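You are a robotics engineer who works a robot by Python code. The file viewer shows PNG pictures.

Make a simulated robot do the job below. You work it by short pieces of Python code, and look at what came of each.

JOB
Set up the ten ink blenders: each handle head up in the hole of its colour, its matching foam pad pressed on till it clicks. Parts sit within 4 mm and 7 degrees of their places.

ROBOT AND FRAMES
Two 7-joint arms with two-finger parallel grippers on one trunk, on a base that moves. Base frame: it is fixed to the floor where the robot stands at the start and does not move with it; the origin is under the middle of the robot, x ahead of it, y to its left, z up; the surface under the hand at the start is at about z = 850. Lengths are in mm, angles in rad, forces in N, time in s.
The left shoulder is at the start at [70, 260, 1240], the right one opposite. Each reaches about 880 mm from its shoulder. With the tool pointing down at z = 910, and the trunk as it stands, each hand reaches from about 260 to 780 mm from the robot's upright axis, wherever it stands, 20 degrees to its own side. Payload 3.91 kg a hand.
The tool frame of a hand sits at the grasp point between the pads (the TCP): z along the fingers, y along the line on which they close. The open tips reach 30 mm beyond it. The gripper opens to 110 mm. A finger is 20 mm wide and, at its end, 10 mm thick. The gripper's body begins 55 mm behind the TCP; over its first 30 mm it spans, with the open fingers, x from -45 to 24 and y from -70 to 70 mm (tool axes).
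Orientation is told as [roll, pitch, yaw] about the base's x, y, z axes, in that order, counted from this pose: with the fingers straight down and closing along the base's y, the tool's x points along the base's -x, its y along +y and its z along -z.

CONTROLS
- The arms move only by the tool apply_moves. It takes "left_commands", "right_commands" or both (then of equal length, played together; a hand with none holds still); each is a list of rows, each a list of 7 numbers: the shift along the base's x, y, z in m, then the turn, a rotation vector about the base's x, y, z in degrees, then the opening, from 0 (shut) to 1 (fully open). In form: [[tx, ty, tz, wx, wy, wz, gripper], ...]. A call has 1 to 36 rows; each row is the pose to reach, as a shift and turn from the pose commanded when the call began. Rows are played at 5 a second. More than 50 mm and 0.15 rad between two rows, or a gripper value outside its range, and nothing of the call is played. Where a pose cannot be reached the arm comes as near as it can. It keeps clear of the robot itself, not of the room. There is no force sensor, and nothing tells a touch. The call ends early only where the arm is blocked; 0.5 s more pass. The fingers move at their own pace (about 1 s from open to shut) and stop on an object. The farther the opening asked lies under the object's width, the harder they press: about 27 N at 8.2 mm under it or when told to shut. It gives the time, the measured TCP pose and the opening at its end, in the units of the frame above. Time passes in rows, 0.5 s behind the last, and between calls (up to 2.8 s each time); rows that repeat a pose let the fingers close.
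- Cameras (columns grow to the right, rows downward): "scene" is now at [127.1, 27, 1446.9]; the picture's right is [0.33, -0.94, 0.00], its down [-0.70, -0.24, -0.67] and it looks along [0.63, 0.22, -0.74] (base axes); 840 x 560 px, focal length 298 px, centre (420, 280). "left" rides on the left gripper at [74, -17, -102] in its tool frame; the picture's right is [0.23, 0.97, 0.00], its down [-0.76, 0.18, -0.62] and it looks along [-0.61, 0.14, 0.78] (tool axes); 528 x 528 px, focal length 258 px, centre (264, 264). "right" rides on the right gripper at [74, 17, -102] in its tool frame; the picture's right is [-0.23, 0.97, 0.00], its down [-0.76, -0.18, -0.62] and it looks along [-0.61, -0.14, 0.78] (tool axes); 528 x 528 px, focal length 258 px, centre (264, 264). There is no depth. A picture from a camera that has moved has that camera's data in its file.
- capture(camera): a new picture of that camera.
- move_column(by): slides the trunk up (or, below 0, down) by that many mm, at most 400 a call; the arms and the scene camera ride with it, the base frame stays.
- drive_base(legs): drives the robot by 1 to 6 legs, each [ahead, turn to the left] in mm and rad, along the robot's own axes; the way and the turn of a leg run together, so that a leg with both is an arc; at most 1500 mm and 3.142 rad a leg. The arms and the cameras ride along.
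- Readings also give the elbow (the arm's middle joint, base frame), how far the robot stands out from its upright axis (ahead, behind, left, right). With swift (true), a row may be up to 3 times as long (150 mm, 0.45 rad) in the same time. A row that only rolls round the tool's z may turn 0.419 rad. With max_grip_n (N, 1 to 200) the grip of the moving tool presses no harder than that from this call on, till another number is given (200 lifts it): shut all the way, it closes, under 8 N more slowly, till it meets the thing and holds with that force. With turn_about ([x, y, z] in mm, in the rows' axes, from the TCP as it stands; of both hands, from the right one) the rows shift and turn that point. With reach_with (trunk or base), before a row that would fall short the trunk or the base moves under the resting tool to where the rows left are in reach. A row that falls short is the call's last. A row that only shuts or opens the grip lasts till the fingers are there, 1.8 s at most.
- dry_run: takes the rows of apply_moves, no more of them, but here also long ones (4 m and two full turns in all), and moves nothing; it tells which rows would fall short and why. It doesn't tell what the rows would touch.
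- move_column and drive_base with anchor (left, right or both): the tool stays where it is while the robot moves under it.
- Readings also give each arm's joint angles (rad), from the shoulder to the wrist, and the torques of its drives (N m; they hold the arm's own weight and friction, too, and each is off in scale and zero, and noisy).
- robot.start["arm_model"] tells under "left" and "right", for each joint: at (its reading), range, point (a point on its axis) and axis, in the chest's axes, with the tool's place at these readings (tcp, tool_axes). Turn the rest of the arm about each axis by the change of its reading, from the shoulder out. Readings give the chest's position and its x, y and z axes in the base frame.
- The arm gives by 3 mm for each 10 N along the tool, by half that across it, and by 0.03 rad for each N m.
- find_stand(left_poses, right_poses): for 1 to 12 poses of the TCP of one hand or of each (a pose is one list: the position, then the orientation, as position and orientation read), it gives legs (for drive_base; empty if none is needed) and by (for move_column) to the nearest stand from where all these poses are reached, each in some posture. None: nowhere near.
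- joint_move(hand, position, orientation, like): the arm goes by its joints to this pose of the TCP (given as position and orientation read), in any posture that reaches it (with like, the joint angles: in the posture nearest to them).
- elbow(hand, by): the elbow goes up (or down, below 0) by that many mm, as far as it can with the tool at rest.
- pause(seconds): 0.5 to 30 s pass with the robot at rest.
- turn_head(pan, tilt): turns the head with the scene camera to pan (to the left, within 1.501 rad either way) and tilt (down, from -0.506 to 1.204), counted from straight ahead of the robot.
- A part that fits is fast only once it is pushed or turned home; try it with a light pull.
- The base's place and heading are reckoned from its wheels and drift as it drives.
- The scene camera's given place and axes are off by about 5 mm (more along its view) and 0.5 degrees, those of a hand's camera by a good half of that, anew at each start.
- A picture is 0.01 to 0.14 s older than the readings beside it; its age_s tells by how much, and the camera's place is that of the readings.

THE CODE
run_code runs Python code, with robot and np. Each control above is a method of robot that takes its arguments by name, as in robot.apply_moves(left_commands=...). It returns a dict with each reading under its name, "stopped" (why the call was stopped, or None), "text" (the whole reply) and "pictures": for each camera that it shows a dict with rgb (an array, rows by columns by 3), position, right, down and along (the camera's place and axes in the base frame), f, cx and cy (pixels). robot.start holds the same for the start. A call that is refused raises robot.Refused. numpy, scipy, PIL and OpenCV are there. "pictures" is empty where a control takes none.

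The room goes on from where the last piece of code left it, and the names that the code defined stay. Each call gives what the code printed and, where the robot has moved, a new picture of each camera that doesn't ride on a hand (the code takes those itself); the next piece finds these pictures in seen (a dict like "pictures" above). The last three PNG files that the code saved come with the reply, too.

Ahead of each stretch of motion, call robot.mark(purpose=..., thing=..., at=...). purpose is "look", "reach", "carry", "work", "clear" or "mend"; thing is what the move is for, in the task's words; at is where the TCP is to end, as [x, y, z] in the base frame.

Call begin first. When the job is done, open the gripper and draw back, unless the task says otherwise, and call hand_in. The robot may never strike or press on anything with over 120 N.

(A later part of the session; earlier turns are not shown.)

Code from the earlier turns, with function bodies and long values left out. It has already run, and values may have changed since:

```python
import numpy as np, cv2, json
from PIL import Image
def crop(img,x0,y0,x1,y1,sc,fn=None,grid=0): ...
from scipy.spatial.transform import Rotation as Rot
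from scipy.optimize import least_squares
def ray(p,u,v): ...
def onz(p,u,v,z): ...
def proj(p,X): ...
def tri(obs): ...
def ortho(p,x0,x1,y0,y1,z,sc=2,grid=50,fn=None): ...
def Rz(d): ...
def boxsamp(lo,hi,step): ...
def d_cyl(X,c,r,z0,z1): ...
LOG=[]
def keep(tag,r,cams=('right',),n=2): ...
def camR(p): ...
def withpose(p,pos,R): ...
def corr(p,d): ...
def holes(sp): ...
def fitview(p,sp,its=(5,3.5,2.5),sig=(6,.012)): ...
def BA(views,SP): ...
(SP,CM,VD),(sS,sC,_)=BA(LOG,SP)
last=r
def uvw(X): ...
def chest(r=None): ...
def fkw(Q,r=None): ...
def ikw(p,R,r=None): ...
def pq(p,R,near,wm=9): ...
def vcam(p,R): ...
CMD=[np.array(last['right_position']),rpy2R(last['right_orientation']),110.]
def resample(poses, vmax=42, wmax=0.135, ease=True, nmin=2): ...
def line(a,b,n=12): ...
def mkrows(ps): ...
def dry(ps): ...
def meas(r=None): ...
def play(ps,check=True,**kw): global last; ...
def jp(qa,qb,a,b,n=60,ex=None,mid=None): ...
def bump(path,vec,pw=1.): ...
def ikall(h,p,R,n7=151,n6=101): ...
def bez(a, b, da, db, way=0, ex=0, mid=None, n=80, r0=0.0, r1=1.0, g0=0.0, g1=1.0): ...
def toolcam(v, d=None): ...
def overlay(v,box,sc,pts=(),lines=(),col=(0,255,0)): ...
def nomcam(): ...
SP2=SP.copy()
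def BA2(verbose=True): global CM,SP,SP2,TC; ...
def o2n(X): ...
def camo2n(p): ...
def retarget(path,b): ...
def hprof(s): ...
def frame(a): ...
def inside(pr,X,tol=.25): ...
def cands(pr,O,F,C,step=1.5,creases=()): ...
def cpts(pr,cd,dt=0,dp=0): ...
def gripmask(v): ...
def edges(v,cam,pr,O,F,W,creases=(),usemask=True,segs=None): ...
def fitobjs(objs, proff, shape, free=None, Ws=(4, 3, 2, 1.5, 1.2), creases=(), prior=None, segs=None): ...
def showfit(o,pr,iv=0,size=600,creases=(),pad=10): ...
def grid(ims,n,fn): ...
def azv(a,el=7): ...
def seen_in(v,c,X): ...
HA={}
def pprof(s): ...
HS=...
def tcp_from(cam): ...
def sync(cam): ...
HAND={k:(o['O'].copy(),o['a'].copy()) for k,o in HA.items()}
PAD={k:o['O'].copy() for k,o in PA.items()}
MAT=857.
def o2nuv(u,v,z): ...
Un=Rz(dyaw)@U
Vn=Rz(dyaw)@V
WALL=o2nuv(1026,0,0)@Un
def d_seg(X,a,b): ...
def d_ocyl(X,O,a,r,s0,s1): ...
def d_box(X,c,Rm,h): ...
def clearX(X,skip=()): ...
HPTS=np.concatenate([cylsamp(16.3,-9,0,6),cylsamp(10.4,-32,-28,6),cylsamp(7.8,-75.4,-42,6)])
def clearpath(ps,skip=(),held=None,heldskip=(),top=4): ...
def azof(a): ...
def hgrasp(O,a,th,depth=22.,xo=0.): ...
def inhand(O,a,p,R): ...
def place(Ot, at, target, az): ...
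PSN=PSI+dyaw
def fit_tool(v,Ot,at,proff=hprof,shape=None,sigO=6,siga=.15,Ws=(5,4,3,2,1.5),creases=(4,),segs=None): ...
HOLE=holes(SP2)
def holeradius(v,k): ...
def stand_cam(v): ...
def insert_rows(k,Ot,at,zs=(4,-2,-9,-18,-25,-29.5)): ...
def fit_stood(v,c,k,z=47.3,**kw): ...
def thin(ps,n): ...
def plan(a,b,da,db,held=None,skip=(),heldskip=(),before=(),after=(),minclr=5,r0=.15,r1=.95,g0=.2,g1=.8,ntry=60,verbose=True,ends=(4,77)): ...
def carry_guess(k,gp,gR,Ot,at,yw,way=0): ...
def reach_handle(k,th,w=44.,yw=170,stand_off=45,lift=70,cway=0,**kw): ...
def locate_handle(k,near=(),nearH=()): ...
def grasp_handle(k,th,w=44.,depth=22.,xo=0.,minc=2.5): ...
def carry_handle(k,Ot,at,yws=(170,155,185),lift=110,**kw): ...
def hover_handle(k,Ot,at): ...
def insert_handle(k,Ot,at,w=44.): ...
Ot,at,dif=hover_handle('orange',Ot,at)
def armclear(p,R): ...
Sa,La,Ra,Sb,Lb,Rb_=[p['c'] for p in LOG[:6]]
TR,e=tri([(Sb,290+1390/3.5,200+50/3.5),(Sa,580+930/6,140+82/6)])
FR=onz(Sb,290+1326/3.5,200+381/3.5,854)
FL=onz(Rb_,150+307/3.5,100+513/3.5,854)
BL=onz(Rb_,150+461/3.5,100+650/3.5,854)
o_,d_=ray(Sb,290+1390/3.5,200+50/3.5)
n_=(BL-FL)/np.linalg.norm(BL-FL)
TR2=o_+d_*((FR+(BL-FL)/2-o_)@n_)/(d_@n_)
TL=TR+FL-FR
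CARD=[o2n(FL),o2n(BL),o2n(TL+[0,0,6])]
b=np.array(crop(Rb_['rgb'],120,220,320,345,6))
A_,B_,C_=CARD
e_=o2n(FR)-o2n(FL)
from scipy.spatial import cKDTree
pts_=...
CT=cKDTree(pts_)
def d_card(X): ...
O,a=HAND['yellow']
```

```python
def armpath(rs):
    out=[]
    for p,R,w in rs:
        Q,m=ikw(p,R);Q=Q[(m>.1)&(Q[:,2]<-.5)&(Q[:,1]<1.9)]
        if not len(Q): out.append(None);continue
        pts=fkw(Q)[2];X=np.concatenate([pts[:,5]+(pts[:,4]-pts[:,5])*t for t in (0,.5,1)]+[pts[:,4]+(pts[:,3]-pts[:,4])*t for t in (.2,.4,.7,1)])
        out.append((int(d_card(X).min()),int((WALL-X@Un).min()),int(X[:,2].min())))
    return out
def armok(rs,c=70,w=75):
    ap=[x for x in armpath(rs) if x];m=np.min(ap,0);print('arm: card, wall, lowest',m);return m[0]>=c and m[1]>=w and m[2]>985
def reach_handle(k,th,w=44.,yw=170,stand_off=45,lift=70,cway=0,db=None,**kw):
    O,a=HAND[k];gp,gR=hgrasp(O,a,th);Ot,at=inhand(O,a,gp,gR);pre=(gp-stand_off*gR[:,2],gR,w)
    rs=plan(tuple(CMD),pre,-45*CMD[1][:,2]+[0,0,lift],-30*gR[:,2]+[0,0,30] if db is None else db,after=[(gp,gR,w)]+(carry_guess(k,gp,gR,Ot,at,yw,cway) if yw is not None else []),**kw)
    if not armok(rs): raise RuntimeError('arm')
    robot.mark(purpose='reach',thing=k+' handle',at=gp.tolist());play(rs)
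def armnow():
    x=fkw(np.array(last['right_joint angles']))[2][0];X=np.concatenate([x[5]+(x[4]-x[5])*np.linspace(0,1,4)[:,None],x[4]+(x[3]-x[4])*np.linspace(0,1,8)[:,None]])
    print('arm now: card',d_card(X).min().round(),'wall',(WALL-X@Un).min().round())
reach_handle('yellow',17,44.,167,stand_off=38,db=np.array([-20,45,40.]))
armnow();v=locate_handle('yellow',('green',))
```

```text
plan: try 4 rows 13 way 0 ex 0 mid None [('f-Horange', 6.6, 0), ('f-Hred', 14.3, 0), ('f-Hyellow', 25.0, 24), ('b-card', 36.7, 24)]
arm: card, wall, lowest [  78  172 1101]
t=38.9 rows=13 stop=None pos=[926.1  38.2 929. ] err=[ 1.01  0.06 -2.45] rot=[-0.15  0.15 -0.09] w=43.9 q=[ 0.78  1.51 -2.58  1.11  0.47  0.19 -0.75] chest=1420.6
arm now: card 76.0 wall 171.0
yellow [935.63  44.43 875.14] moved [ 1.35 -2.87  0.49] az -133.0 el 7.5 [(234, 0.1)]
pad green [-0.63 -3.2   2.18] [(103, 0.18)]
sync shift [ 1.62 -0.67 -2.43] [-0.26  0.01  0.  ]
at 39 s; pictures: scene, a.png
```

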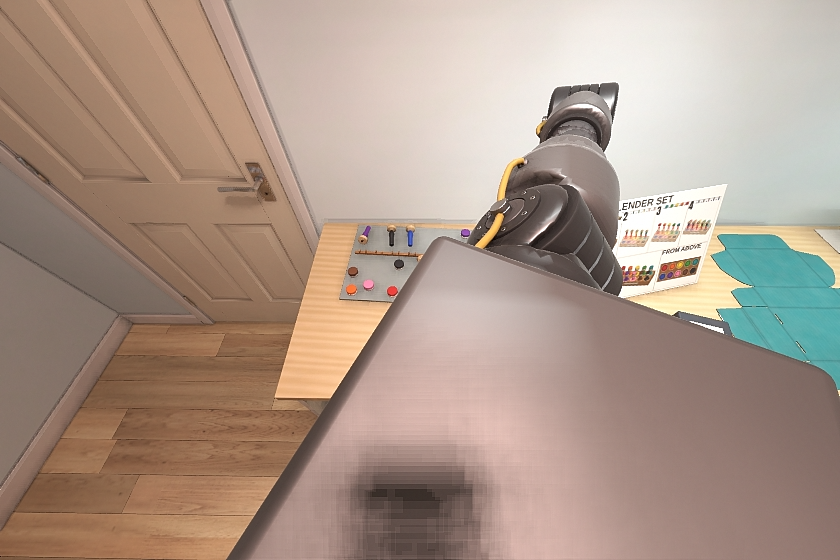

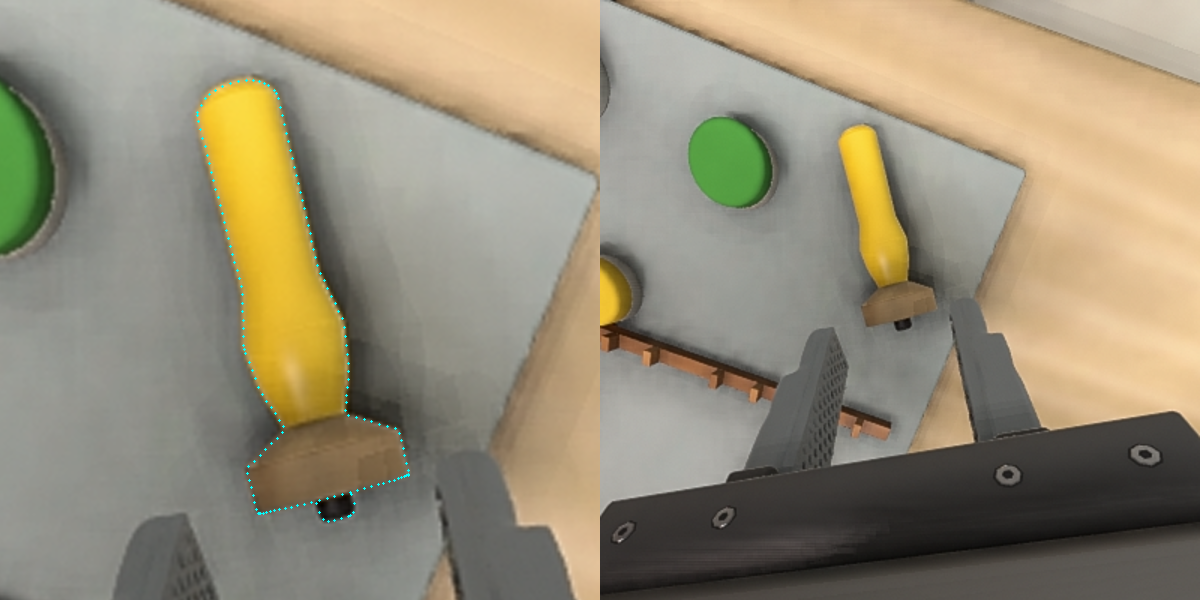

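```python
def carry_handle(k,Ot,at,yws=(170,155,185),da=(0,0,110),**kw):
    held=HPTS@frame(at).T+Ot
    for yw in yws:
        hp,hR=place(Ot,at,HOLE[k]+[0,0,HS[8]+10],PSN+yw)
        cl=clearpath(line((hp,hR,44),(hp-[0,0,39.5],hR,44),4))
        if cl[0][1]<4: print(yw,cl);continue
        try: rs=plan(tuple(CMD),(hp,hR,0.),np.array(da),np.array([0,0,50]),held,after=[(hp-[0,0,40],hR,0)],r0=.12,minclr=7,**kw)
        except RuntimeError: continue
        print('yaw',yw,'end clearance',cl)
        if not armok(rs): continue
        robot.mark(purpose='carry',thing=k+' handle',at=(hp-[0,0,39]).tolist());play(rs);return
    raise RuntimeError('no carry')
Ot,at=grasp_handle('yellow',17,44.);armnow()
carry_handle('yellow',Ot,at,(167,160),da=(0,35,110))
Ot,at,dif=hover_handle('yellow',Ot,at)
```

```text
approach [('f-Hyellow', 5.3, 7), ('f-mat', 7.0, 10), ('b-card', 30.5, 5), ('f-rail', 37.8, 10)]
t=40.7 rows=5 stop=None pos=[932.9  43.7 896.6] err=[-1.46  0.64  1.02] rot=[ 0.08  0.23 -0.34] w=30.8 q=[ 0.49  1.37 -2.48  0.91  0.63  0.19 -0.57] chest=1418.6
in tool: O [-2.84 -0.05 20.05] a [-0.9084, -0.0046, -0.418] angle 65.29 [(191, 0.15)]
arm now: card 72.0 wall 161.0
plan: try 1 rows 14 way 0 ex 0.5 mid None [('held-mat', 16.6, 0), ('held-stand', 16.9, 24), ('f-mat', 22.8, 0), ('held-Pgreen', 23.1, 1)]
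yaw 167 end clearance [('f-Horange', 8.2, 4), ('b-Hbrown', 27.8, 4), ('f-stand', 29.9, 4), ('b-mat', 35.0, 4)]
arm: card, wall, lowest [  84  150 1060]
t=44.0 rows=14 stop=None pos=[599.7 175.  980. ] err=[-0.61  2.   -0.89] rot=[-0.22  0.13 -0.45] w=30.8 q=[ 0.64  1.37 -1.7   1.43 -0.84  1.08 -0.36] chest=1422.5
in tool: O [-2.68 -0.1  20.24] a [-0.9051, -0.0038, -0.4253] angle 64.83 [(193, 0.22)]
rings [-0.29  0.27 -1.58] [0.06 0.17 0.  ] 328 0.1
mat head [-0.58  3.11 84.14] tail [-0.75  2.78  8.78] tilt [0.13 0.25]
hover head [-0.69  3.16 83.91] tail [-1.46  2.87  8.55] tilt [0.58 0.22]
sync shift [-0.57  3.02 -1.27] [-0.25  0.13 -0.33]
tail differs 0.75
at 44 s; pictures: scene, a.png
```

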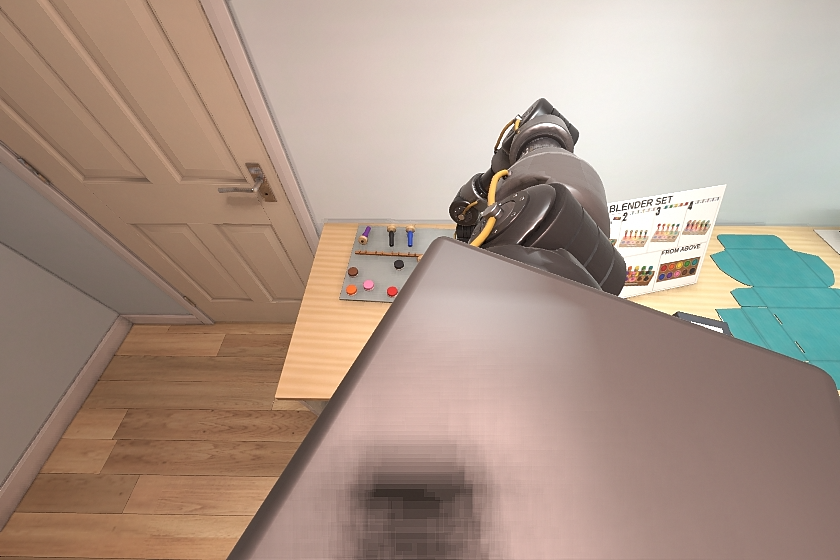

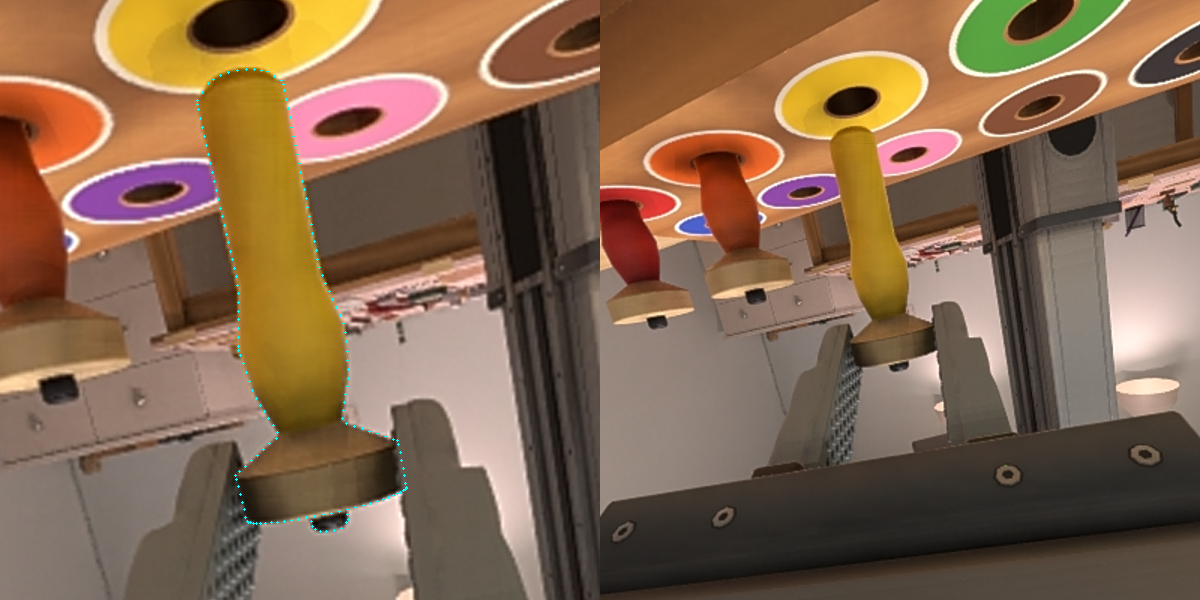

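```python
def tailoff(k,Ot,at): return CMD[0]+CMD[1]@(Ot-at*HS[8])-HOLE[k]
def insert_handle(k,Ot,at,w=44.):
    zs=(4,-2,-9,-18,-25,-29.2)
    if np.linalg.norm(tailoff(k,Ot,at)[:2])>1.3:
        rs=insert_rows(k,Ot,at,(5,2.5));play(rs)
        v=keep('rim '+k,last)['right'];sync(stand_cam(v));e=tailoff(k,Ot,at);print('tail at rim',e)
        if np.linalg.norm(e[:2])>1.6: raise RuntimeError('off')
        zs=(1,-3,-10,-18,-25,-29.2)
    rs=insert_rows(k,Ot,at,zs);print(clearpath(rs))
    robot.mark(purpose='carry',thing=k+' handle',at=rs[-1][0].tolist());play(rs)
    v=keep('in '+k,last)['right'];c=stand_cam(v);o=fit_stood(v,c,k);p,R=tcp_from(c)
    print('tcp-cmd',p-CMD[0],'head by hand',p+R@Ot-HOLE[k])
    Image.fromarray(showfit(o,hprof(HS),size=600,creases=(4,),pad=25)).save('b.png')
    e=o['O']-HOLE[k]-[0,0,47.3];e2=p+R@Ot-o['O']
    if np.abs(e[:2]).max()>2.6 or abs(e[2])>1.5 or np.abs(e2).max()>2.5 or o['res'][0][1]>.35: raise RuntimeError('check insertion')
    robot.mark(purpose='clear',thing=k+' handle',at=CMD[0].tolist());play([(CMD[0],CMD[1],w)],check=False)
    v=keep('rel '+k,last)['right'];c=stand_cam(v);fit_stood(v,c,k)
    HAND[k]=(HOLE[k]+[0,0,47.3],np.array([0,0,1.]));sync(c)
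insert_handle('yellow',Ot,at)
```

```text
t=44.9 rows=2 stop=None pos=[600.  171.7 975. ] err=[-0.34 -1.19  1.42] rot=[-0.07 -0.15 -0.25] w=30.8 q=[ 0.62  1.37 -1.7   1.43 -0.82  1.07 -0.36] chest=1422.5
rings [ 0.38  0.17 -0.33] [0.03 0.12 0.03] 340 0.1
sync shift [-0.31 -1.07  1.38] [-0.1  -0.21 -0.1 ]
tail at rim [-0.02 -1.18  3.82]
[('b-Hbrown', 29.0, 5), ('f-Horange', 30.1, 5), ('f-stand', 30.4, 5), ('b-mat', 36.0, 5)]
t=46.4 rows=6 stop=None pos=[599.9 174.1 942.4] err=[-0.44  1.22  0.52] rot=[0.52 0.12 0.22] w=30.8 q=[ 0.59  1.28 -1.73  1.3  -0.8   1.11 -0.41] chest=1422.5
rings [ 0.06 -0.06  0.26] [-0.03  0.12  0.08] 305 0.17
yellow stands [-0.88  0.12 47.72] [ 0.46 -0.4 ] [(108, 0.19)]
tcp-cmd [0.69 0.08 1.5 ] head by hand [ 0.69 -0.01 47.66]
t=47.2 rows=1 stop=None pos=[601.3 173.7 941.2] err=[ 0.96  0.82 -0.68] rot=[0.52 0.12 0.22] w=44.0 q=[ 0.59  1.28 -1.73  1.3  -0.8   1.11 -0.41] chest=1422.5
rings [-0.26  0.93  0.26] [-0.03  0.1  -0.01] 297 0.18
yellow stands [-0.22  0.59 47.71] [ 1.14 -0.13] [(155, 0.15)]
sync shift [0.94 0.28 0.14] [0.42 0.04 0.44]
at 47 s; pictures: scene, b.png
```

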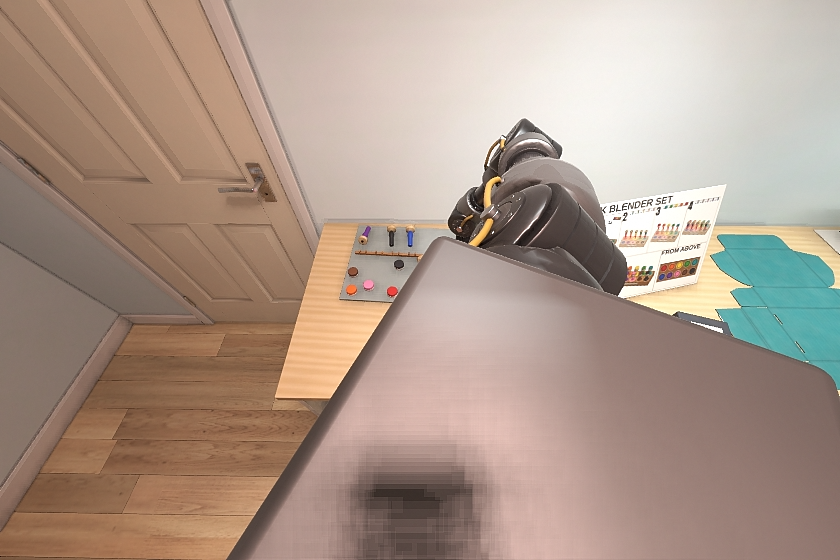

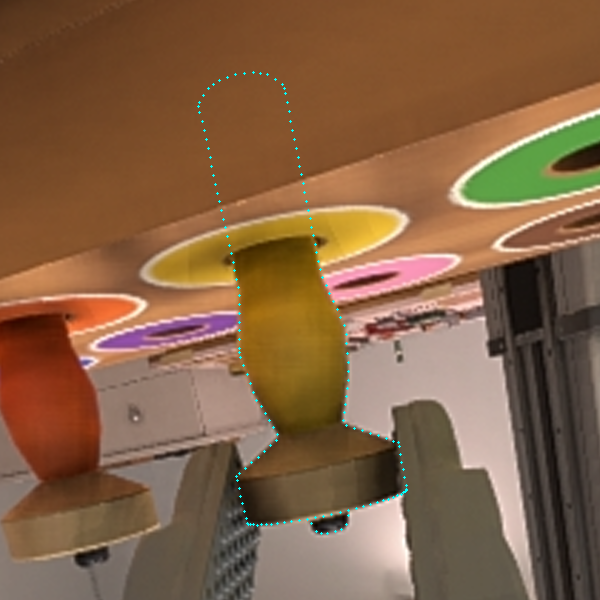

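```python
def lv(tag): return [v for v in LOG if v['tag']==tag and v['cam']=='right'][-1]
for v in LOG:
    if v['cam']=='right' and 'obs' in v and v['tag'].startswith(('in ','rel ')): v['obs_']=v.pop('obs')
BA2(False);HOLE=holes(SP2)
def cam_of(v): return corr(v,CM['right'])
Og,ag=HAND['green'];ims=[]
for tag in ['pre red','at red','pre orange']:
    for z in (866,874):
        ims.append(ortho(cam_of(lv(tag)),750,850,270,390,z,5,grid=10))
grid([ims[i] for i in (0,2,4,1,3,5)],3,'a.png')
```

```text
SP [555.1  154.87 889.73   0.25  57.81  61.75  23.94] SP2 [550.74 163.81 889.73] [14.52 15.78] [0.66 0.65 0.43 0.   0.1  0.11 0.04 0.44 0.33 0.  ]
right [ 1.66 -0.41 -1.63] [-0.11 -0.07  0.12] [0.25 0.24 0.45] [0.04 0.06 0.03]
finger res [ 0.15  0.04  0.83  0.62 -0.21 -0.28 -0.05  0.66  0.44 -0.37  1.3   0.1  -1.04 -0.13 -0.5  -0.23] cam in tool [  74.49   19.16 -103.3 ]
at 47 s; pictures: a.png
```

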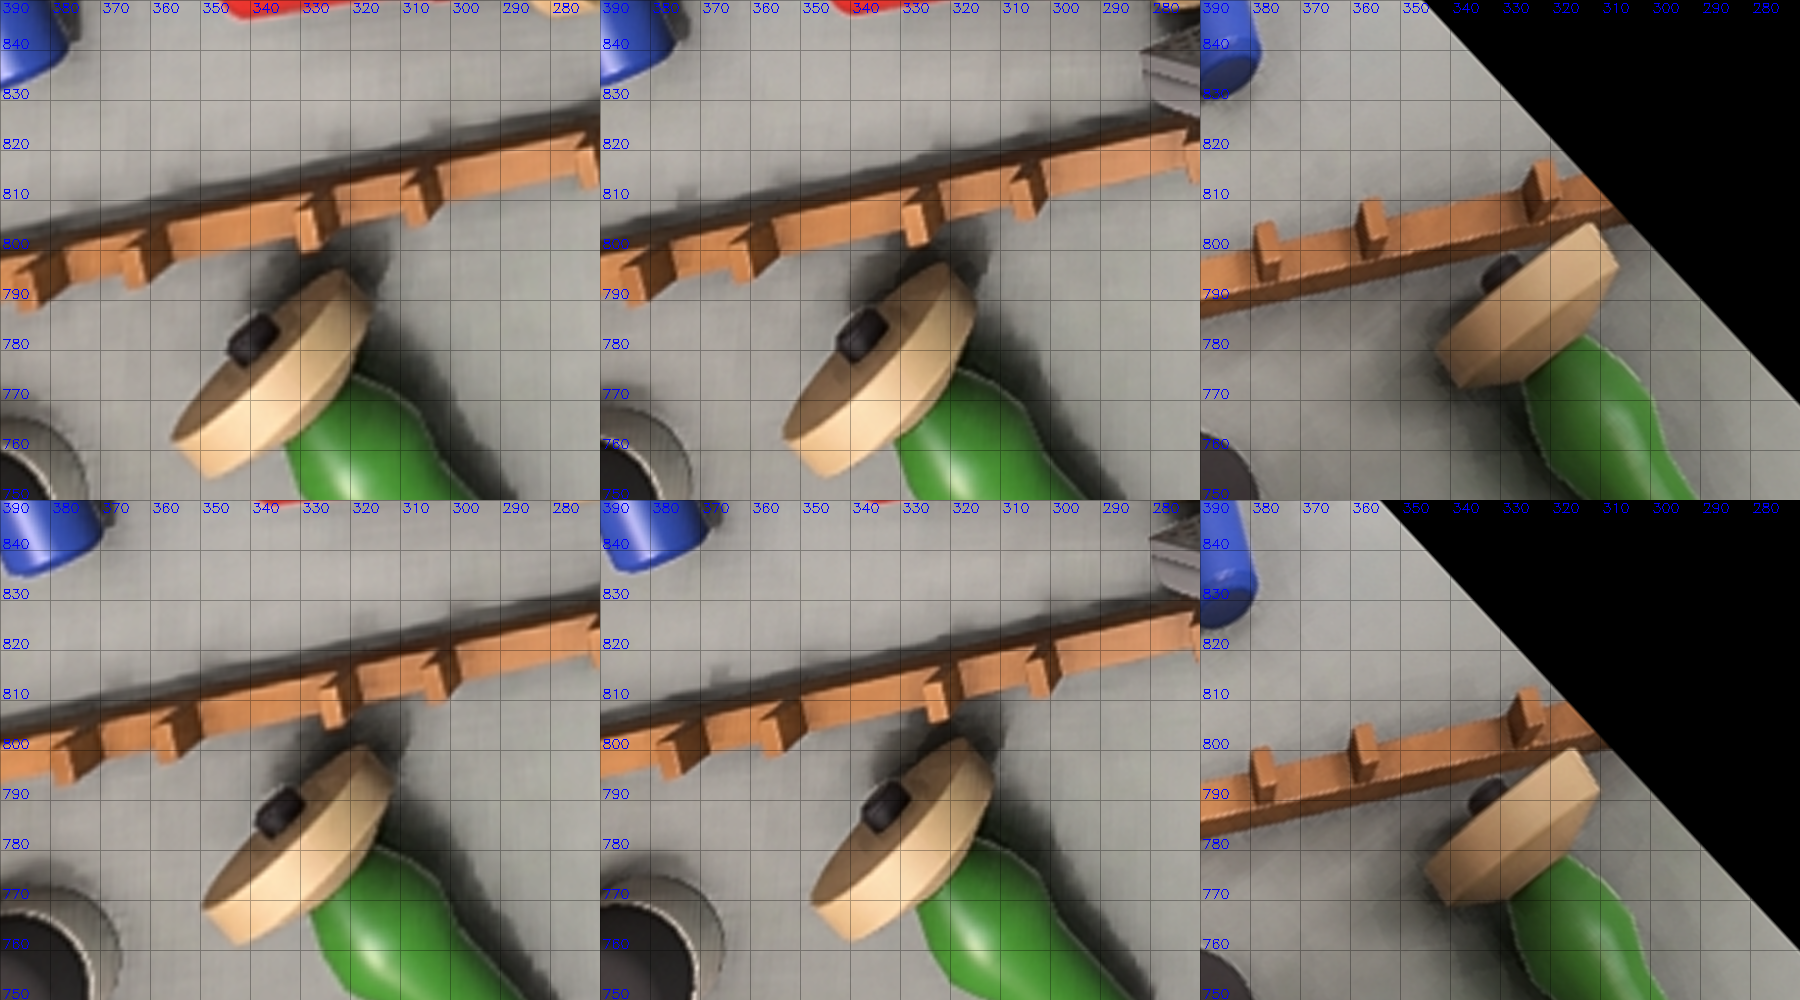

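```python
RE=np.array([0.205,-0.979,0]);RE/=np.linalg.norm(RE);RP=np.array([808.5,323.5,0]);RRm=Rz(azof(RE))
PEGS=[RP+RE*(55.4*n+d) for n in range(-4,6) for d in (0,21.5)]
def d_rail(X):
    d=d_box(X,RP+RE*42+[0,0,MAT],RRm,np.array([277,4.3,9.3]))
    Y=X[d<40]
    return min([d.min()]+([d_box(Y,g+[0,0,MAT],RRm,np.array([1.8,4.3,17.7])).min() for g in PEGS] if len(Y) else []))
def clearX(X,skip=()):
    D={'wall':(WALL-X@Un).min(),'mat':X[:,2].min()-MAT}
    Y=X[X@Vn<-180]
    if len(Y): D['card']=d_card(Y).min()
    X=X[X[:,2]<1000]
    if len(X):
        D['stand']=d_box(X,np.r_[SP2[:2],SP2[2]-20],Rz(np.degrees(SP2[3])),np.array([66,152,20])).min()
        D['rail']=d_rail(X)
        for k,(O,a) in HAND.items(): D['H'+k]=min(d_ocyl(X,O,a,16.3,-10,0).min(),d_ocyl(X,O,a,10.4,-42,0).min(),d_ocyl(X,O,a,7.8,-75.5,0).min(),d_ocyl(X,O,a,4,0,5.5).min())
        for k,O in PAD.items(): D['P'+k]=d_cyl(X,O,15.8,O[2]-20.5,O[2]).min()
    return {k:v for k,v in D.items() if k not in skip}
FTIP=boxsamp((-10,0,8),(10,10,30),2)
O,a=HAND['green']
for th in (24,20,17):
  for dep,xo in ((23,-4),(25,-4),(25,-5)):
    gp,gR=hgrasp(O,a,th,dep,xo);print(th,dep,xo,clearpath(line((gp-40*gR[:,2],gR,40),(gp,gR,40),10)),armclear(gp,gR)[-1],armclear(gp-40*gR[:,2],gR)[-1])
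  Ot_,at_=inhand(O,a,gp,gR)
  for yw in (150,165,180,190):
        hp,hR=place(Ot_,at_,HOLE['green']+[0,0,47],PSN+yw);m=ikw(hp,hR)[1];print('    ',yw,clearpath([(hp,hR,44)],top=3),m.max().round(2) if len(m) else None)
```

```text
24 23 -4 [('f-Hgreen', 3.7, 9), ('f-rail', 3.9, 10), ('f-mat', 8.3, 10), ('f-Pblack', 25.8, 10)] 0.32 0.26
24 25 -4 [('f-Hgreen', 3.7, 10), ('f-rail', 3.9, 10), ('f-mat', 10.1, 10), ('f-Pblack', 26.5, 10)] 0.32 0.26
24 25 -5 [('f-Hgreen', 3.7, 9), ('f-rail', 4.7, 8), ('f-mat', 10.5, 10), ('f-Pblack', 26.6, 10)] 0.32 0.27
     150 [('f-Hyellow', 11.9, 0), ('f-stand', 27.0, 0), ('b-Hteal', 33.0, 0)] 0.98
     165 [('f-Hyellow', 8.7, 0), ('f-stand', 27.0, 0), ('b-Hteal', 36.4, 0)] 0.83
     180 [('f-Hyellow', 8.9, 0), ('f-stand', 27.0, 0), ('b-Hteal', 46.2, 0)] 0.53
     190 [('f-Hyellow', 3.6, 0), ('f-stand', 27.0, 0), ('b-Hbrown', 29.4, 0)] 0.43
20 23 -4 [('f-rail', 3.5, 10), ('f-Hgreen', 3.7, 9), ('f-mat', 8.5, 10), ('f-Pblack', 26.0, 10)] 0.45 0.41
20 25 -4 [('f-rail', 3.5, 10), ('f-Hgreen', 3.7, 9), ('f-mat', 10.4, 10), ('f-Pblack', 26.8, 10)] 0.45 0.41
20 25 -5 [('f-Hgreen', 3.7, 10), ('f-rail', 4.5, 10), ('f-mat', 10.7, 10), ('f-Pblack', 26.8, 10)] 0.45 0.4
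     150 [('f-Hyellow', 12.0, 0), ('b-Hpink', 24.0, 0), ('b-Hteal', 24.9, 0)] 0.88
     165 [('f-Hyellow', 8.7, 0), ('f-stand', 26.8, 0), ('b-Hteal', 27.9, 0)] 0.82
     180 [('f-Hyellow', 8.8, 0), ('f-stand', 26.8, 0), ('b-Hteal', 38.9, 0)] 0.49
     190 [('f-Hyellow', 3.7, 0), ('b-Hbrown', 22.0, 0), ('f-stand', 26.8, 0)] 0.4
17 23 -4 [('f-rail', 3.3, 10), ('f-Hgreen', 3.7, 10), ('f-mat', 8.7, 10), ('f-Pblack', 26.2, 10)] 0.51 0.45
17 25 -4 [('f-rail', 3.3, 10), ('f-Hgreen', 3.7, 9), ('f-mat', 10.6, 10), ('f-Pblack', 27.0, 10)] 0.51 0.45
17 25 -5 [('f-Hgreen', 3.7, 10), ('f-rail', 4.2, 10), ('f-mat', 10.9, 10), ('f-Pblack', 27.1, 10)] 0.51 0.45
     150 [('f-Hyellow', 12.1, 0), ('b-Hpink', 16.2, 0), ('b-Hteal', 18.7, 0)] 0.82
     165 [('f-Hyellow', 8.8, 0), ('b-Hteal', 21.5, 0), ('b-Hpink', 22.9, 0)] 0.75
     180 [('f-Hyellow', 8.8, 0), ('f-stand', 26.7, 0), ('b-mat', 30.0, 0)] 0.46
     190 [('f-Hyellow', 3.7, 0), ('b-Hbrown', 17.2, 0), ('f-stand', 26.7, 0)] 0.34
at 47 s; pictures: none, as the robot has not moved
```

```python
from scipy.spatial.transform import Slerp
def resample(poses,vmax=44,wmax=.14,ease=True,nmin=3):
    P_=np.array([x[0] for x in poses]);RR=Rot.from_matrix([x[1] for x in poses]);G=np.array([x[2] for x in poses])
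    d=np.maximum(np.linalg.norm(np.diff(P_,axis=0),axis=1)/vmax,(RR[1:]*RR[:-1].inv()).magnitude()/wmax)+1e-6
    s=np.r_[0,np.cumsum(d)];L_=s[-1]
    n=max(nmin,int(np.ceil(L_+1.7)));w=np.ones(n);w[-1]=.2;w[-2]=.6;w[0]=.5
    t=np.cumsum(w)/w.sum()*L_;t[-1]=s[-1];sl=Slerp(s,RR)
    return [(np.array([np.interp(x,s,P_[:,i]) for i in range(3)]),sl(min(x,s[-1])).as_matrix(),float(np.interp(x,s,G))) for x in t]
def armpath(rs):
    out=[]
    for p,R,w in rs:
        Q,m=ikw(p,R);Q=Q[(m>.1)&(Q[:,2]<1.2)&(Q[:,1]<1.9)]
        if not len(Q): out.append(None);continue
        pts=fkw(Q)[2];X=np.concatenate([pts[:,5]+(pts[:,4]-pts[:,5])*t for t in (0,.5,1)]+[pts[:,4]+(pts[:,3]-pts[:,4])*t for t in (.2,.4,.7,1)])
        out.append((int(d_card(X).min()),int((WALL-X@Un).min()),int(X[:,2].min())))
    return out
def plan_reach(k,th,w=44.,yw=170,stand_off=45,lift=70,cway=0,db=None,depth=22.,xo=0.,**kw):
    O,a=HAND[k];gp,gR=hgrasp(O,a,th,depth,xo);Ot,at=inhand(O,a,gp,gR);pre=(gp-stand_off*gR[:,2],gR,w)
    rs=plan(tuple(CMD),pre,-45*CMD[1][:,2]+[0,0,lift],-30*gR[:,2]+[0,0,30] if db is None else db,after=[(gp,gR,w)]+(carry_guess(k,gp,gR,Ot,at,yw,cway) if yw is not None else [(gp+[0,0,50],gR,w)]),**kw)
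    print(armpath(rs[::2]));return rs,gp
rs,gp=plan_reach('green',20,40.,None,40,depth=23.5,xo=-4)
print(np.array([np.r_[x[0],x[1][:,2]] for x in rs]))
```

```text
plan: try 4 rows 23 way 0 ex 0 mid None [('f-Hyellow', 5.4, 0), ('f-Horange', 12.9, 0), ('f-Hgreen', 33.0, 24), ('b-Hbrown', 38.7, 0)]
[(275, 194, 1042), (280, 166, 1093), (279, 155, 1118), (282, 147, 1137), (279, 140, 1153), (283, 136, 1165), (290, 131, 1173), (304, 126, 1176), (326, 118, 1172), (361, 109, 1160), (413, 103, 1136), (365, 104, 1099)]
[[ 608.73  174.81  962.38   -0.91   -0.04   -0.42]
 [ 629.83  185.99  995.08   -0.9    -0.03   -0.43]
 [ 644.25  196.04 1007.91   -0.89    0.02   -0.45]
 [ 656.63  205.51 1015.45   -0.87    0.06   -0.48]
 [ 667.95  214.67 1020.23   -0.85    0.11   -0.52]
 [ 678.58  223.6  1023.21   -0.82    0.14   -0.56]
 [ 688.69  232.36 1024.85   -0.79    0.17   -0.6 ]
 [ 698.4   240.96 1025.43   -0.75    0.19   -0.64]
 [ 707.77  249.43 1025.11   -0.71    0.2    -0.68]
 [ 716.83  257.77 1023.98   -0.67    0.21   -0.72]
 [ 725.63  265.98 1022.13   -0.62    0.21   -0.76]
 [ 734.17  274.06 1019.61   -0.58    0.2    -0.79]
 [ 742.45  282.   1016.41   -0.53    0.18   -0.83]
 [ 750.49  289.8  1012.54   -0.49    0.15   -0.86]
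 [ 758.27  297.42 1007.97   -0.45    0.12   -0.89]
 [ 765.77  304.86 1002.65   -0.41    0.08   -0.91]
 [ 772.96  312.07  996.47   -0.37    0.04   -0.93]
 [ 779.79  319.    989.28   -0.34   -0.01   -0.94]
 [ 786.15  325.55  980.82   -0.32   -0.06   -0.95]
 [ 791.86  331.54  970.51   -0.3    -0.12   -0.95]
 [ 796.46  336.54  957.14   -0.28   -0.17   -0.94]
 [ 798.22  338.69  943.87   -0.28   -0.2    -0.94]
 [ 797.97  338.67  935.18   -0.28   -0.2    -0.94]]
at 47 s; pictures: scene
```

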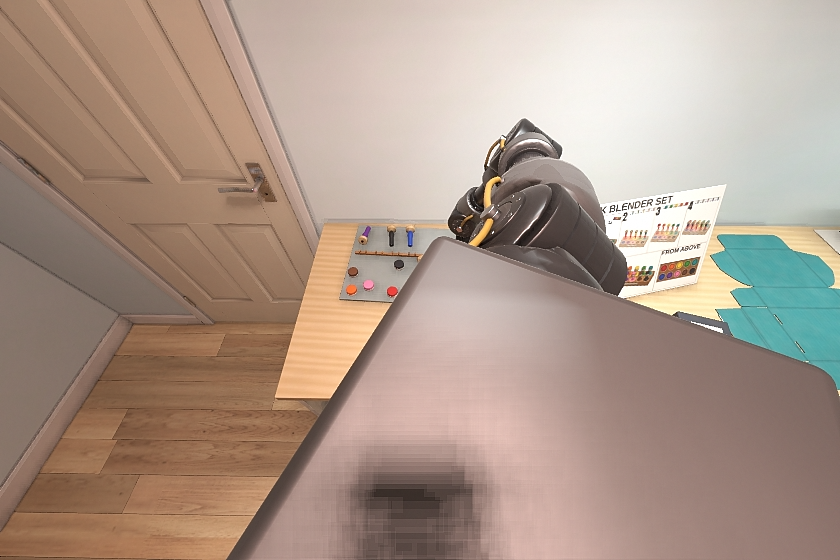

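```python
robot.mark(purpose='reach',thing='green handle',at=gp.tolist());play(rs)
armnow();v=locate_handle('green')
ortho(cam_of(v),750,850,270,390,874,6,grid=10,fn='b.png')
```

```text
t=52.3 rows=23 stop=None pos=[796.4 336.6 935.1] err=[-1.57 -2.07 -0.08] rot=[ 0.03 -0.13 -0.18] w=40.0 q=[ 1.09  0.94 -1.84  0.56 -1.29  0.53  1.97] chest=1420.0
arm now: card 432.0 wall 105.0
green [788.22 329.21 874.05] moved [ 1.08 -1.57 -0.66] az 36.2 el 6.8 [(221, 0.22)]
sync shift [ 0.58 -3.38  1.1 ] [-0.   -0.09 -0.1 ]
at 52 s; pictures: scene, a.png, b.png
```

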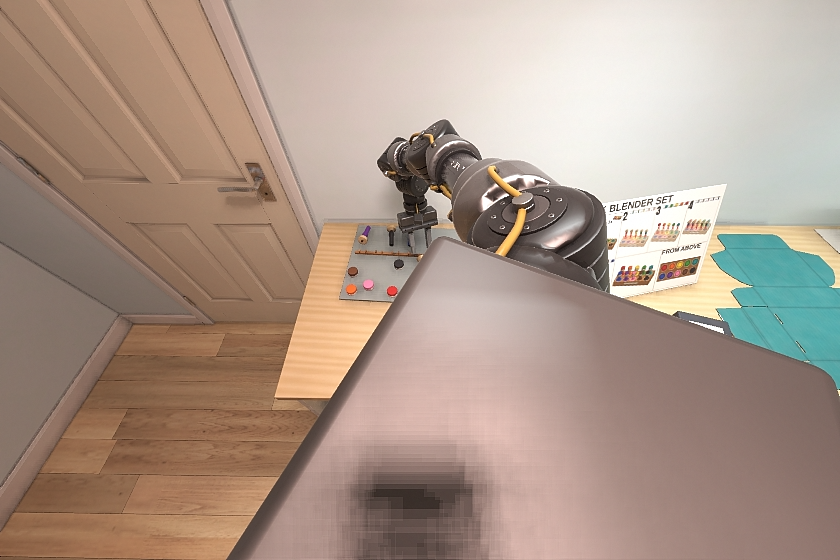

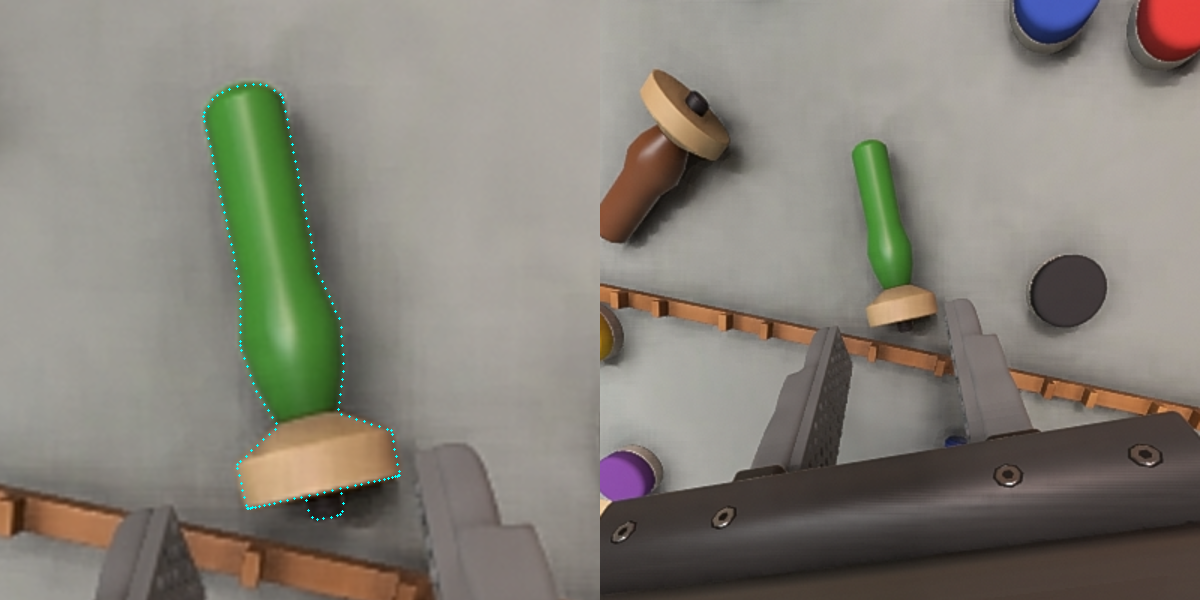

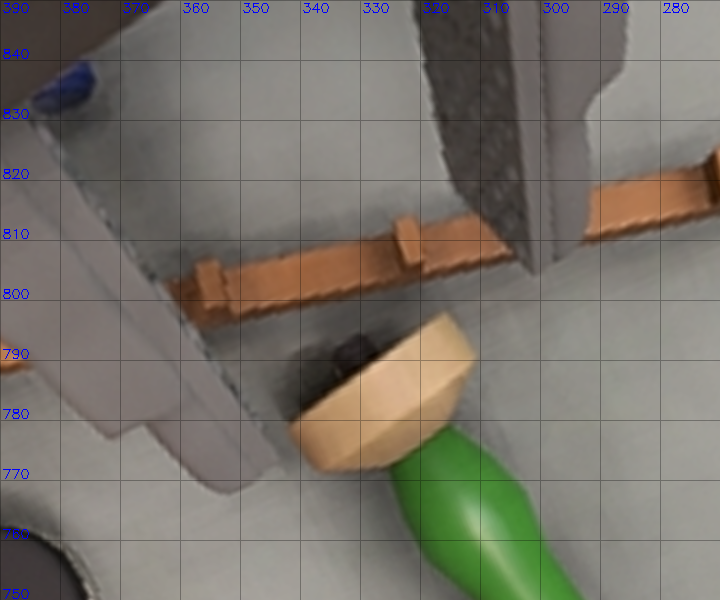

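```python
RP=RP+[1.1,-1.5,0];PEGS=[RP+RE*(55.4*n+d) for n in range(-4,6) for d in (0,21.5)]
def sync(cam,gain=1.):
    p,R=tcp_from(cam);w=Rot.from_matrix(R@CMD[1].T).as_rotvec();print('sync shift',p-CMD[0],np.degrees(w));CMD[0]=CMD[0]+gain*(p-CMD[0]);CMD[1]=Rot.from_rotvec(w*gain).as_matrix()@CMD[1]
Ot,at=grasp_handle('green',20,40.,23.5,-4)
carry_handle('green',Ot,at,(170,160,180),da=(-10,-10,120))
Ot,at,dif=hover_handle('green',Ot,at)
```

```text
approach [('f-rail', 3.3, 10), ('f-Hgreen', 3.5, 8), ('f-mat', 8.4, 10), ('f-Pblack', 27.7, 10)]
t=54.0 rows=5 stop=None pos=[785.3 331.2 896.5] err=[-2.68  2.16 -0.46] rot=[-0.5  -0.23  0.05] w=30.9 q=[ 1.01  0.88 -1.89  0.51 -1.18  0.59  2.02] chest=1420.1
in tool: O [-9.38 -0.96 25.96] a [-0.9189, 0.004, -0.3945] angle 66.77 [(186, 0.22)]
Traceback (most recent call last):
  File "code60", line 5, in <module>
    Ot,at=grasp_handle('green',20,40.,23.5,-4)
          ~~~~~~~~~~~~^^^^^^^^^^^^^^^^^^^^^^^^
  File "code49", line 10, in grasp_handle
    Image.fromarray(showfit(o,hprof(HS),size=700,creases=(4,),pad=30)).save('a.png');raise RuntimeError('check grasp')
                                                                                     ^^^^^^^^^^^^^^^^^^^^^^^^^^^^^^^^^
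RuntimeError: check grasp
at 54 s; pictures: scene, a.png
```

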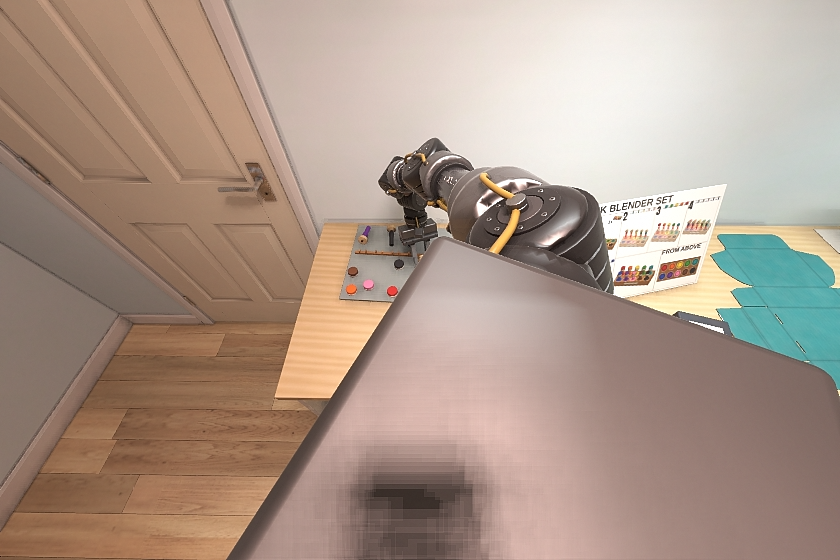

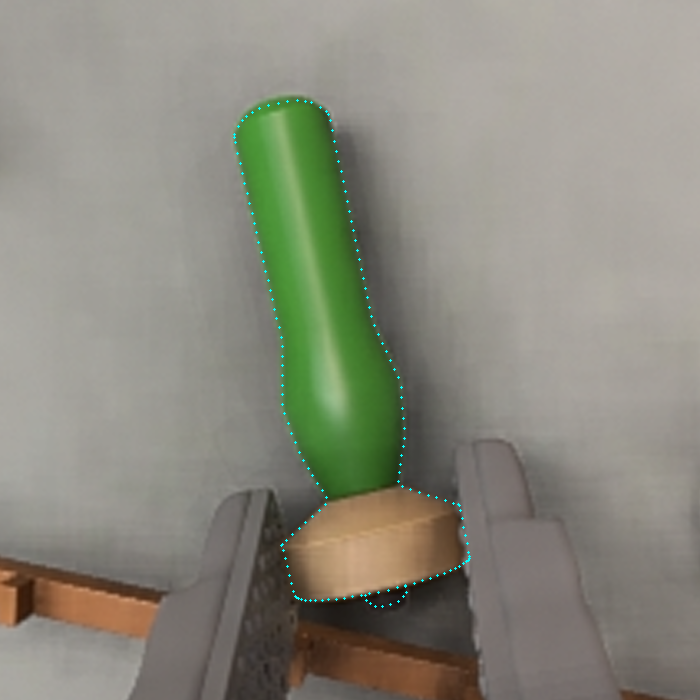

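```python
def outsign(c,pr,cd,O,F,n):
    d=pr[:-1]-pr[1:];ln=np.linalg.norm(d,axis=1)+1e-9;ns=-d[:,1]/ln;nr=d[:,0]/ln;i=cd[:,0].astype(int);rim=cd[:,3]>0
    a=np.where(rim,ns[i]+ns[np.maximum(i-1,0)],ns[i]);b=np.where(rim,nr[i]+nr[np.maximum(i-1,0)],nr[i])
    N=np.stack([b*np.cos(cd[:,2]),b*np.sin(cd[:,2]),a],1);X=cpts(pr,cd)
    return np.sign(((proj(c,(X+.2*N)@F.T+O)-proj(c,X@F.T+O))*n).sum(1))*(cd[:,3]<2)
def fitobjs(objs,proff,shape,free=None,Ws=(4,3,2,1.5,1.2),creases=(),segs=None,split=6,sb=.4):
    shape=shape.copy();free=[] if free is None else list(free);sh0=shape.copy()
    for o in objs: o['O0']=o['O'].copy();o['a0']=o['a'].copy()
    off=np.r_[0,np.cumsum([5+2*len(o['views']) for o in objs])]
    for W in Ws:
        pr=proff(shape)
        for o in objs:
            F=frame(o['a']);o['F']=F;o['E']=[edges(v,c,pr,o['O'],F,W*min(1,max(.55,250/np.linalg.norm(c['position']-o['O']))),creases,o.get('mask',True),segs) for v,c in o['views']]
            if 'keep' in o: o['E']=[tuple(x[o['keep'](cpts(pr,e[0]),e[1])] for x in e) if len(e[0]) else e for e in o['E']]
            o['S']=[outsign(c,pr,cd,o['O'],F,n) if len(cd) else None for (v,c),(cd,uv,n) in zip(o['views'],o['E'])]
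        def pose(o,x): return o['O']+x[:3],o['F']@Rot.from_rotvec([x[3]/50,x[4]/50,0]).as_matrix()
        def eres(o,x,pr):
            O,F=pose(o,x);r=[]
            for j,((v,c),(cd,uv,n),sg) in enumerate(zip(o['views'],o['E'],o['S'])):
                if len(cd): r.append(((proj(c,cpts(pr,cd)@F.T+O)-uv)*n).sum(1)+sg*np.where(cd[:,0]<split,x[5+2*j],x[6+2*j]))
            return r,O,F
        def f(x):
            s=shape.copy();s[free]+=x[off[-1]:];pr=proff(s);r=[]
            for i,o in enumerate(objs):
                xx=x[off[i]:off[i+1]];e,O,F=eres(o,xx,pr);r+=[y/.35 for y in e]
                r.append(np.repeat(np.r_[(O-o['O0'])/o.get('sigO',10),(F[:,2]-o['a0'])/o.get('siga',.3),xx[5:]/sb]/3,36))
            r.append((s-sh0)[free]/1)
            return np.concatenate(r)
        s=least_squares(f,np.zeros(off[-1]+len(free)),loss='cauchy',f_scale=max(1,W/1.5),max_nfev=30)
        shape[free]+=s.x[off[-1]:]
        for i,o in enumerate(objs):
            xx=s.x[off[i]:off[i+1]];e,O,F=eres(o,xx,proff(shape));o['O']=O;o['a']=F[:,2];o['F']=F;o['bias']=xx[5:]
            o['res']=[(len(x),round(float(np.median(np.abs(x))),2)) for x in e]
    return shape
def cam_avg(v):
    # mean of the picture's camera place and the TCP reading (independent noise)
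    c=corr(v,CM['right']);p,R=meas(v['r']);p1,R1=tcp_from(c);Rm=Rot.from_matrix([R,R1]).mean().as_matrix()
    return withpose(c,(p+p1)/2+Rm@TC['position'],Rm@camR(TC))
objs=[]
for k,tags in [('red',['pre red','at red']),('orange',['pre orange']),('yellow',['pre yellow']),('green',['pre green']),('green',['pre red']),('brown',['pre green'])]:
    for t in tags:
        v=lv(t);o=dict(O=HA[k]['O'].copy(),a=HA[k]['a'].copy(),views=[(v,cam_avg(v))],sigO=np.array([10,10,.6]),siga=np.array([.2,.2,.004]),nm=k+'/'+t)
        o['O'][2]=874.6;o['a']=azv(azof(o['a']),7.2);objs.append(o)
fitobjs(objs,hprof,HS,Ws=(7,5,4,3,2,1.5),creases=(4,))
for o in objs: print(o['nm'],o['O'],o['bias'],o['res']);o['O'][2]=874.6
HS2=fitobjs(objs,hprof,HS,free=range(12),Ws=(2,1.5,1.5),creases=(4,));print(HS,HS2,sep='\n')
for o in objs: print(o['nm'],o['O'],np.degrees(np.arcsin(o['a'][2])).round(2),o['bias'],o['res'])
v=lv('held green');O,a=HAND['green'];p,R=tcp_from(cam_avg(v));print('by geometry',inhand(O,a,p,R))
for sh in (HS,HS2): o=fit_tool(v,*inhand(O,a,p,R),shape=sh);print(o['bias'])
```

```text
red/pre red [868.72 267.91 874.54] [ 0.03 -0.02] [(294, 0.14)]
red/at red [868.34 267.58 874.5 ] [0.02 0.05] [(316, 0.19)]
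orange/pre orange [694.68 433.36 874.56] [-0.13 -0.23] [(298, 0.11)]
yellow/pre yellow [935.23  44.89 874.66] [0.15 0.06] [(232, 0.1)]
green/pre green [787.01 329.95 874.81] [-0.06 -0.35] [(270, 0.14)]
green/pre red [786.9  331.53 874.46] [0.1  0.23] [(215, 0.14)]
brown/pre green [742.89 215.29 874.21] [0.1  0.21] [(244, 0.15)]
[16.23  9.18  5.68  6.29 31.88 10.39 42.56  7.8  75.36  5.28  3.77  9.29]
[16.3   9.01  5.96  6.33 31.91 10.36 42.26  7.83 75.21  5.46  3.79  9.21]
red/pre red [868.7  267.97 874.47] 7.04 [ 0.06 -0.01] [(309, 0.15)]
red/at red [868.32 267.6  874.53] 7.19 [0.01 0.07] [(315, 0.2)]
orange/pre orange [694.69 433.38 874.59] 7.14 [-0.14 -0.22] [(294, 0.1)]
yellow/pre yellow [935.26  44.92 874.81] 7.19 [0.1  0.06] [(235, 0.09)]
green/pre green [786.99 329.95 874.94] 7.11 [-0.1  -0.34] [(268, 0.12)]
green/pre red [786.95 331.48 874.59] 7.34 [0.05 0.24] [(216, 0.11)]
brown/pre green [742.92 215.3  874.25] 7.2 [0.06 0.22] [(244, 0.12)]
by geometry (array([-8.98, -3.07, 20.33]), array([-0.89,  0.  , -0.45]))
in tool: O [-7.46 -0.35 21.77] a [-0.8982, 0.011, -0.4395] angle 63.93 [(190, 0.13)]
[-0.09 -0.44]
in tool: O [-6.99 -0.21 20.76] a [-0.8937, 0.0122, -0.4486] angle 63.34 [(187, 0.12)]
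[-0.15 -0.5 ]
at 54 s; pictures: none, as the robot has not moved
```

```python
HS=(HS+HS2)/2
ACC=np.array([1.6,-4.3,-.5]);MEAN=np.array([.7,-2.1,-1.2])
def sync(cam,gain=.6):
    global ACC,MEAN
    p,R=tcp_from(cam);w=Rot.from_matrix(R@CMD[1].T).as_rotvec();cur=ACC+p-CMD[0]
    MEAN=MEAN+.12*(cur-MEAN);new=MEAN+gain*(cur-MEAN)
    print('sync: off cmd',p-CMD[0],'dev from mean',cur-MEAN,np.degrees(w))
    CMD[0]=CMD[0]+new-ACC;ACC=new;CMD[1]=Rot.from_rotvec(w*gain).as_matrix()@CMD[1];ACT[:]=[p,R]
ACT=[None,None]
def tailoff(k,Ot,at): return ACT[0]+ACT[1]@(Ot-at*HS[8])-HOLE[k]
def fit_tool(v,Ot,at,proff=hprof,shape=None,sigO=6,siga=.15,Ws=(5,4,3,2,1.5),creases=(4,),segs=None,held=True,split=6):
    q=withpose(v,TC['position'],camR(TC));o=dict(O=Ot.copy(),a=at.copy(),views=[(v,q)],sigO=sigO,siga=siga)
    if held: o['O'][1]=-.1;o['sigO']=np.array([sigO,.25,sigO])
    fitobjs([o],proff,HS if shape is None else shape,Ws=Ws,creases=creases,segs=segs,split=split)
    print('in tool: O',o['O'],'a',o['a'].round(4).tolist(),'angle',round(np.degrees(np.arctan2(-o['a'][0],-o['a'][2])),2),o['res'],o['bias']);return o
def locate_handle(k):
    v=keep('pre '+k,last)['right'];c=cam_avg(v);O,a=HAND[k]
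    o=dict(O=np.r_[O[:2],874.6],a=azv(azof(a),7.2),views=[(v,c)],sigO=np.array([6,6,.7]),siga=np.array([.1,.1,.004]))
    fitobjs([o],hprof,HS,Ws=(6,5,4,3,2,1.5),creases=(4,))
    print(k,o['O'],'moved',o['O']-O,'az',round(azof(o['a']),1),'el',round(np.degrees(np.arcsin(o['a'][2])),1),o['res'],o['bias'])
    HAND[k]=(o['O'].copy(),o['a'].copy())
    grid([showfit(o,hprof(HS),size=600,creases=(4,),pad=25),np.array(crop(v['rgb'],64,0,464,400,1.5))],2,'a.png');sync(c);return v
o=fit_tool(v,o['O'],o['a']);Ot,at=o['O'].copy(),o['a'].copy();del HAND['green'];sync(cam_avg(v))
carry_handle('green',Ot,at,(170,160,180),da=(-10,-10,120))
Ot,at,dif=hover_handle('green',Ot,at)
```

```text
in tool: O [-6.94 -0.18 20.64] a [-0.892, 0.0129, -0.4518] angle 63.14 [(187, 0.14)] [-0.1  -0.51]
sync: off cmd [-2.86  1.93 -0.76] dev from mean [-1.73 -0.23 -0.05] [-0.41 -0.21 -0.07]
plan: try 1 rows 23 way 0 ex 0 mid None [('f-rail', 14.7, 0), ('held-rail', 15.6, 0), ('held-stand', 16.9, 24), ('held-mat', 17.5, 0)]
yaw 170 end clearance [('f-Hyellow', 8.6, 4), ('f-stand', 26.0, 4), ('b-Hteal', 27.5, 4), ('b-Hpink', 36.0, 4)]
arm: card, wall, lowest [ 228  114 1063]
t=59.1 rows=23 stop=None pos=[618.2 120.2 977.3] err=[ 0.55  1.8  -0.86] rot=[ 0.1  -0.1  -0.08] w=30.9 q=[ 0.66  1.42 -1.84  1.41 -0.86  1.07 -0.51] chest=1420.1
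in tool: O [-6.35 -0.01 19.86] a [-0.8827, 0.015, -0.4698] angle 61.98 [(194, 0.17)] [-0.14 -0.26]
rings [-1.18 -0.22 -0.63] [0.01 0.01 0.03] 346 0.14
mat head [ 1.27  0.98 84.98] tail [1.3  1.09 9.69] tilt [-0.02 -0.09]
hover head [ 2.25  0.9  84.81] tail [0.74 1.03 9.54] tilt [ 1.14 -0.1 ]
sync: off cmd [ 1.27  0.98 -0.3 ] dev from mean [ 0.21  0.74 -0.29] [ 0.09 -0.02  0.01]
tail differs 0.58
at 59 s; pictures: scene, a.png
```

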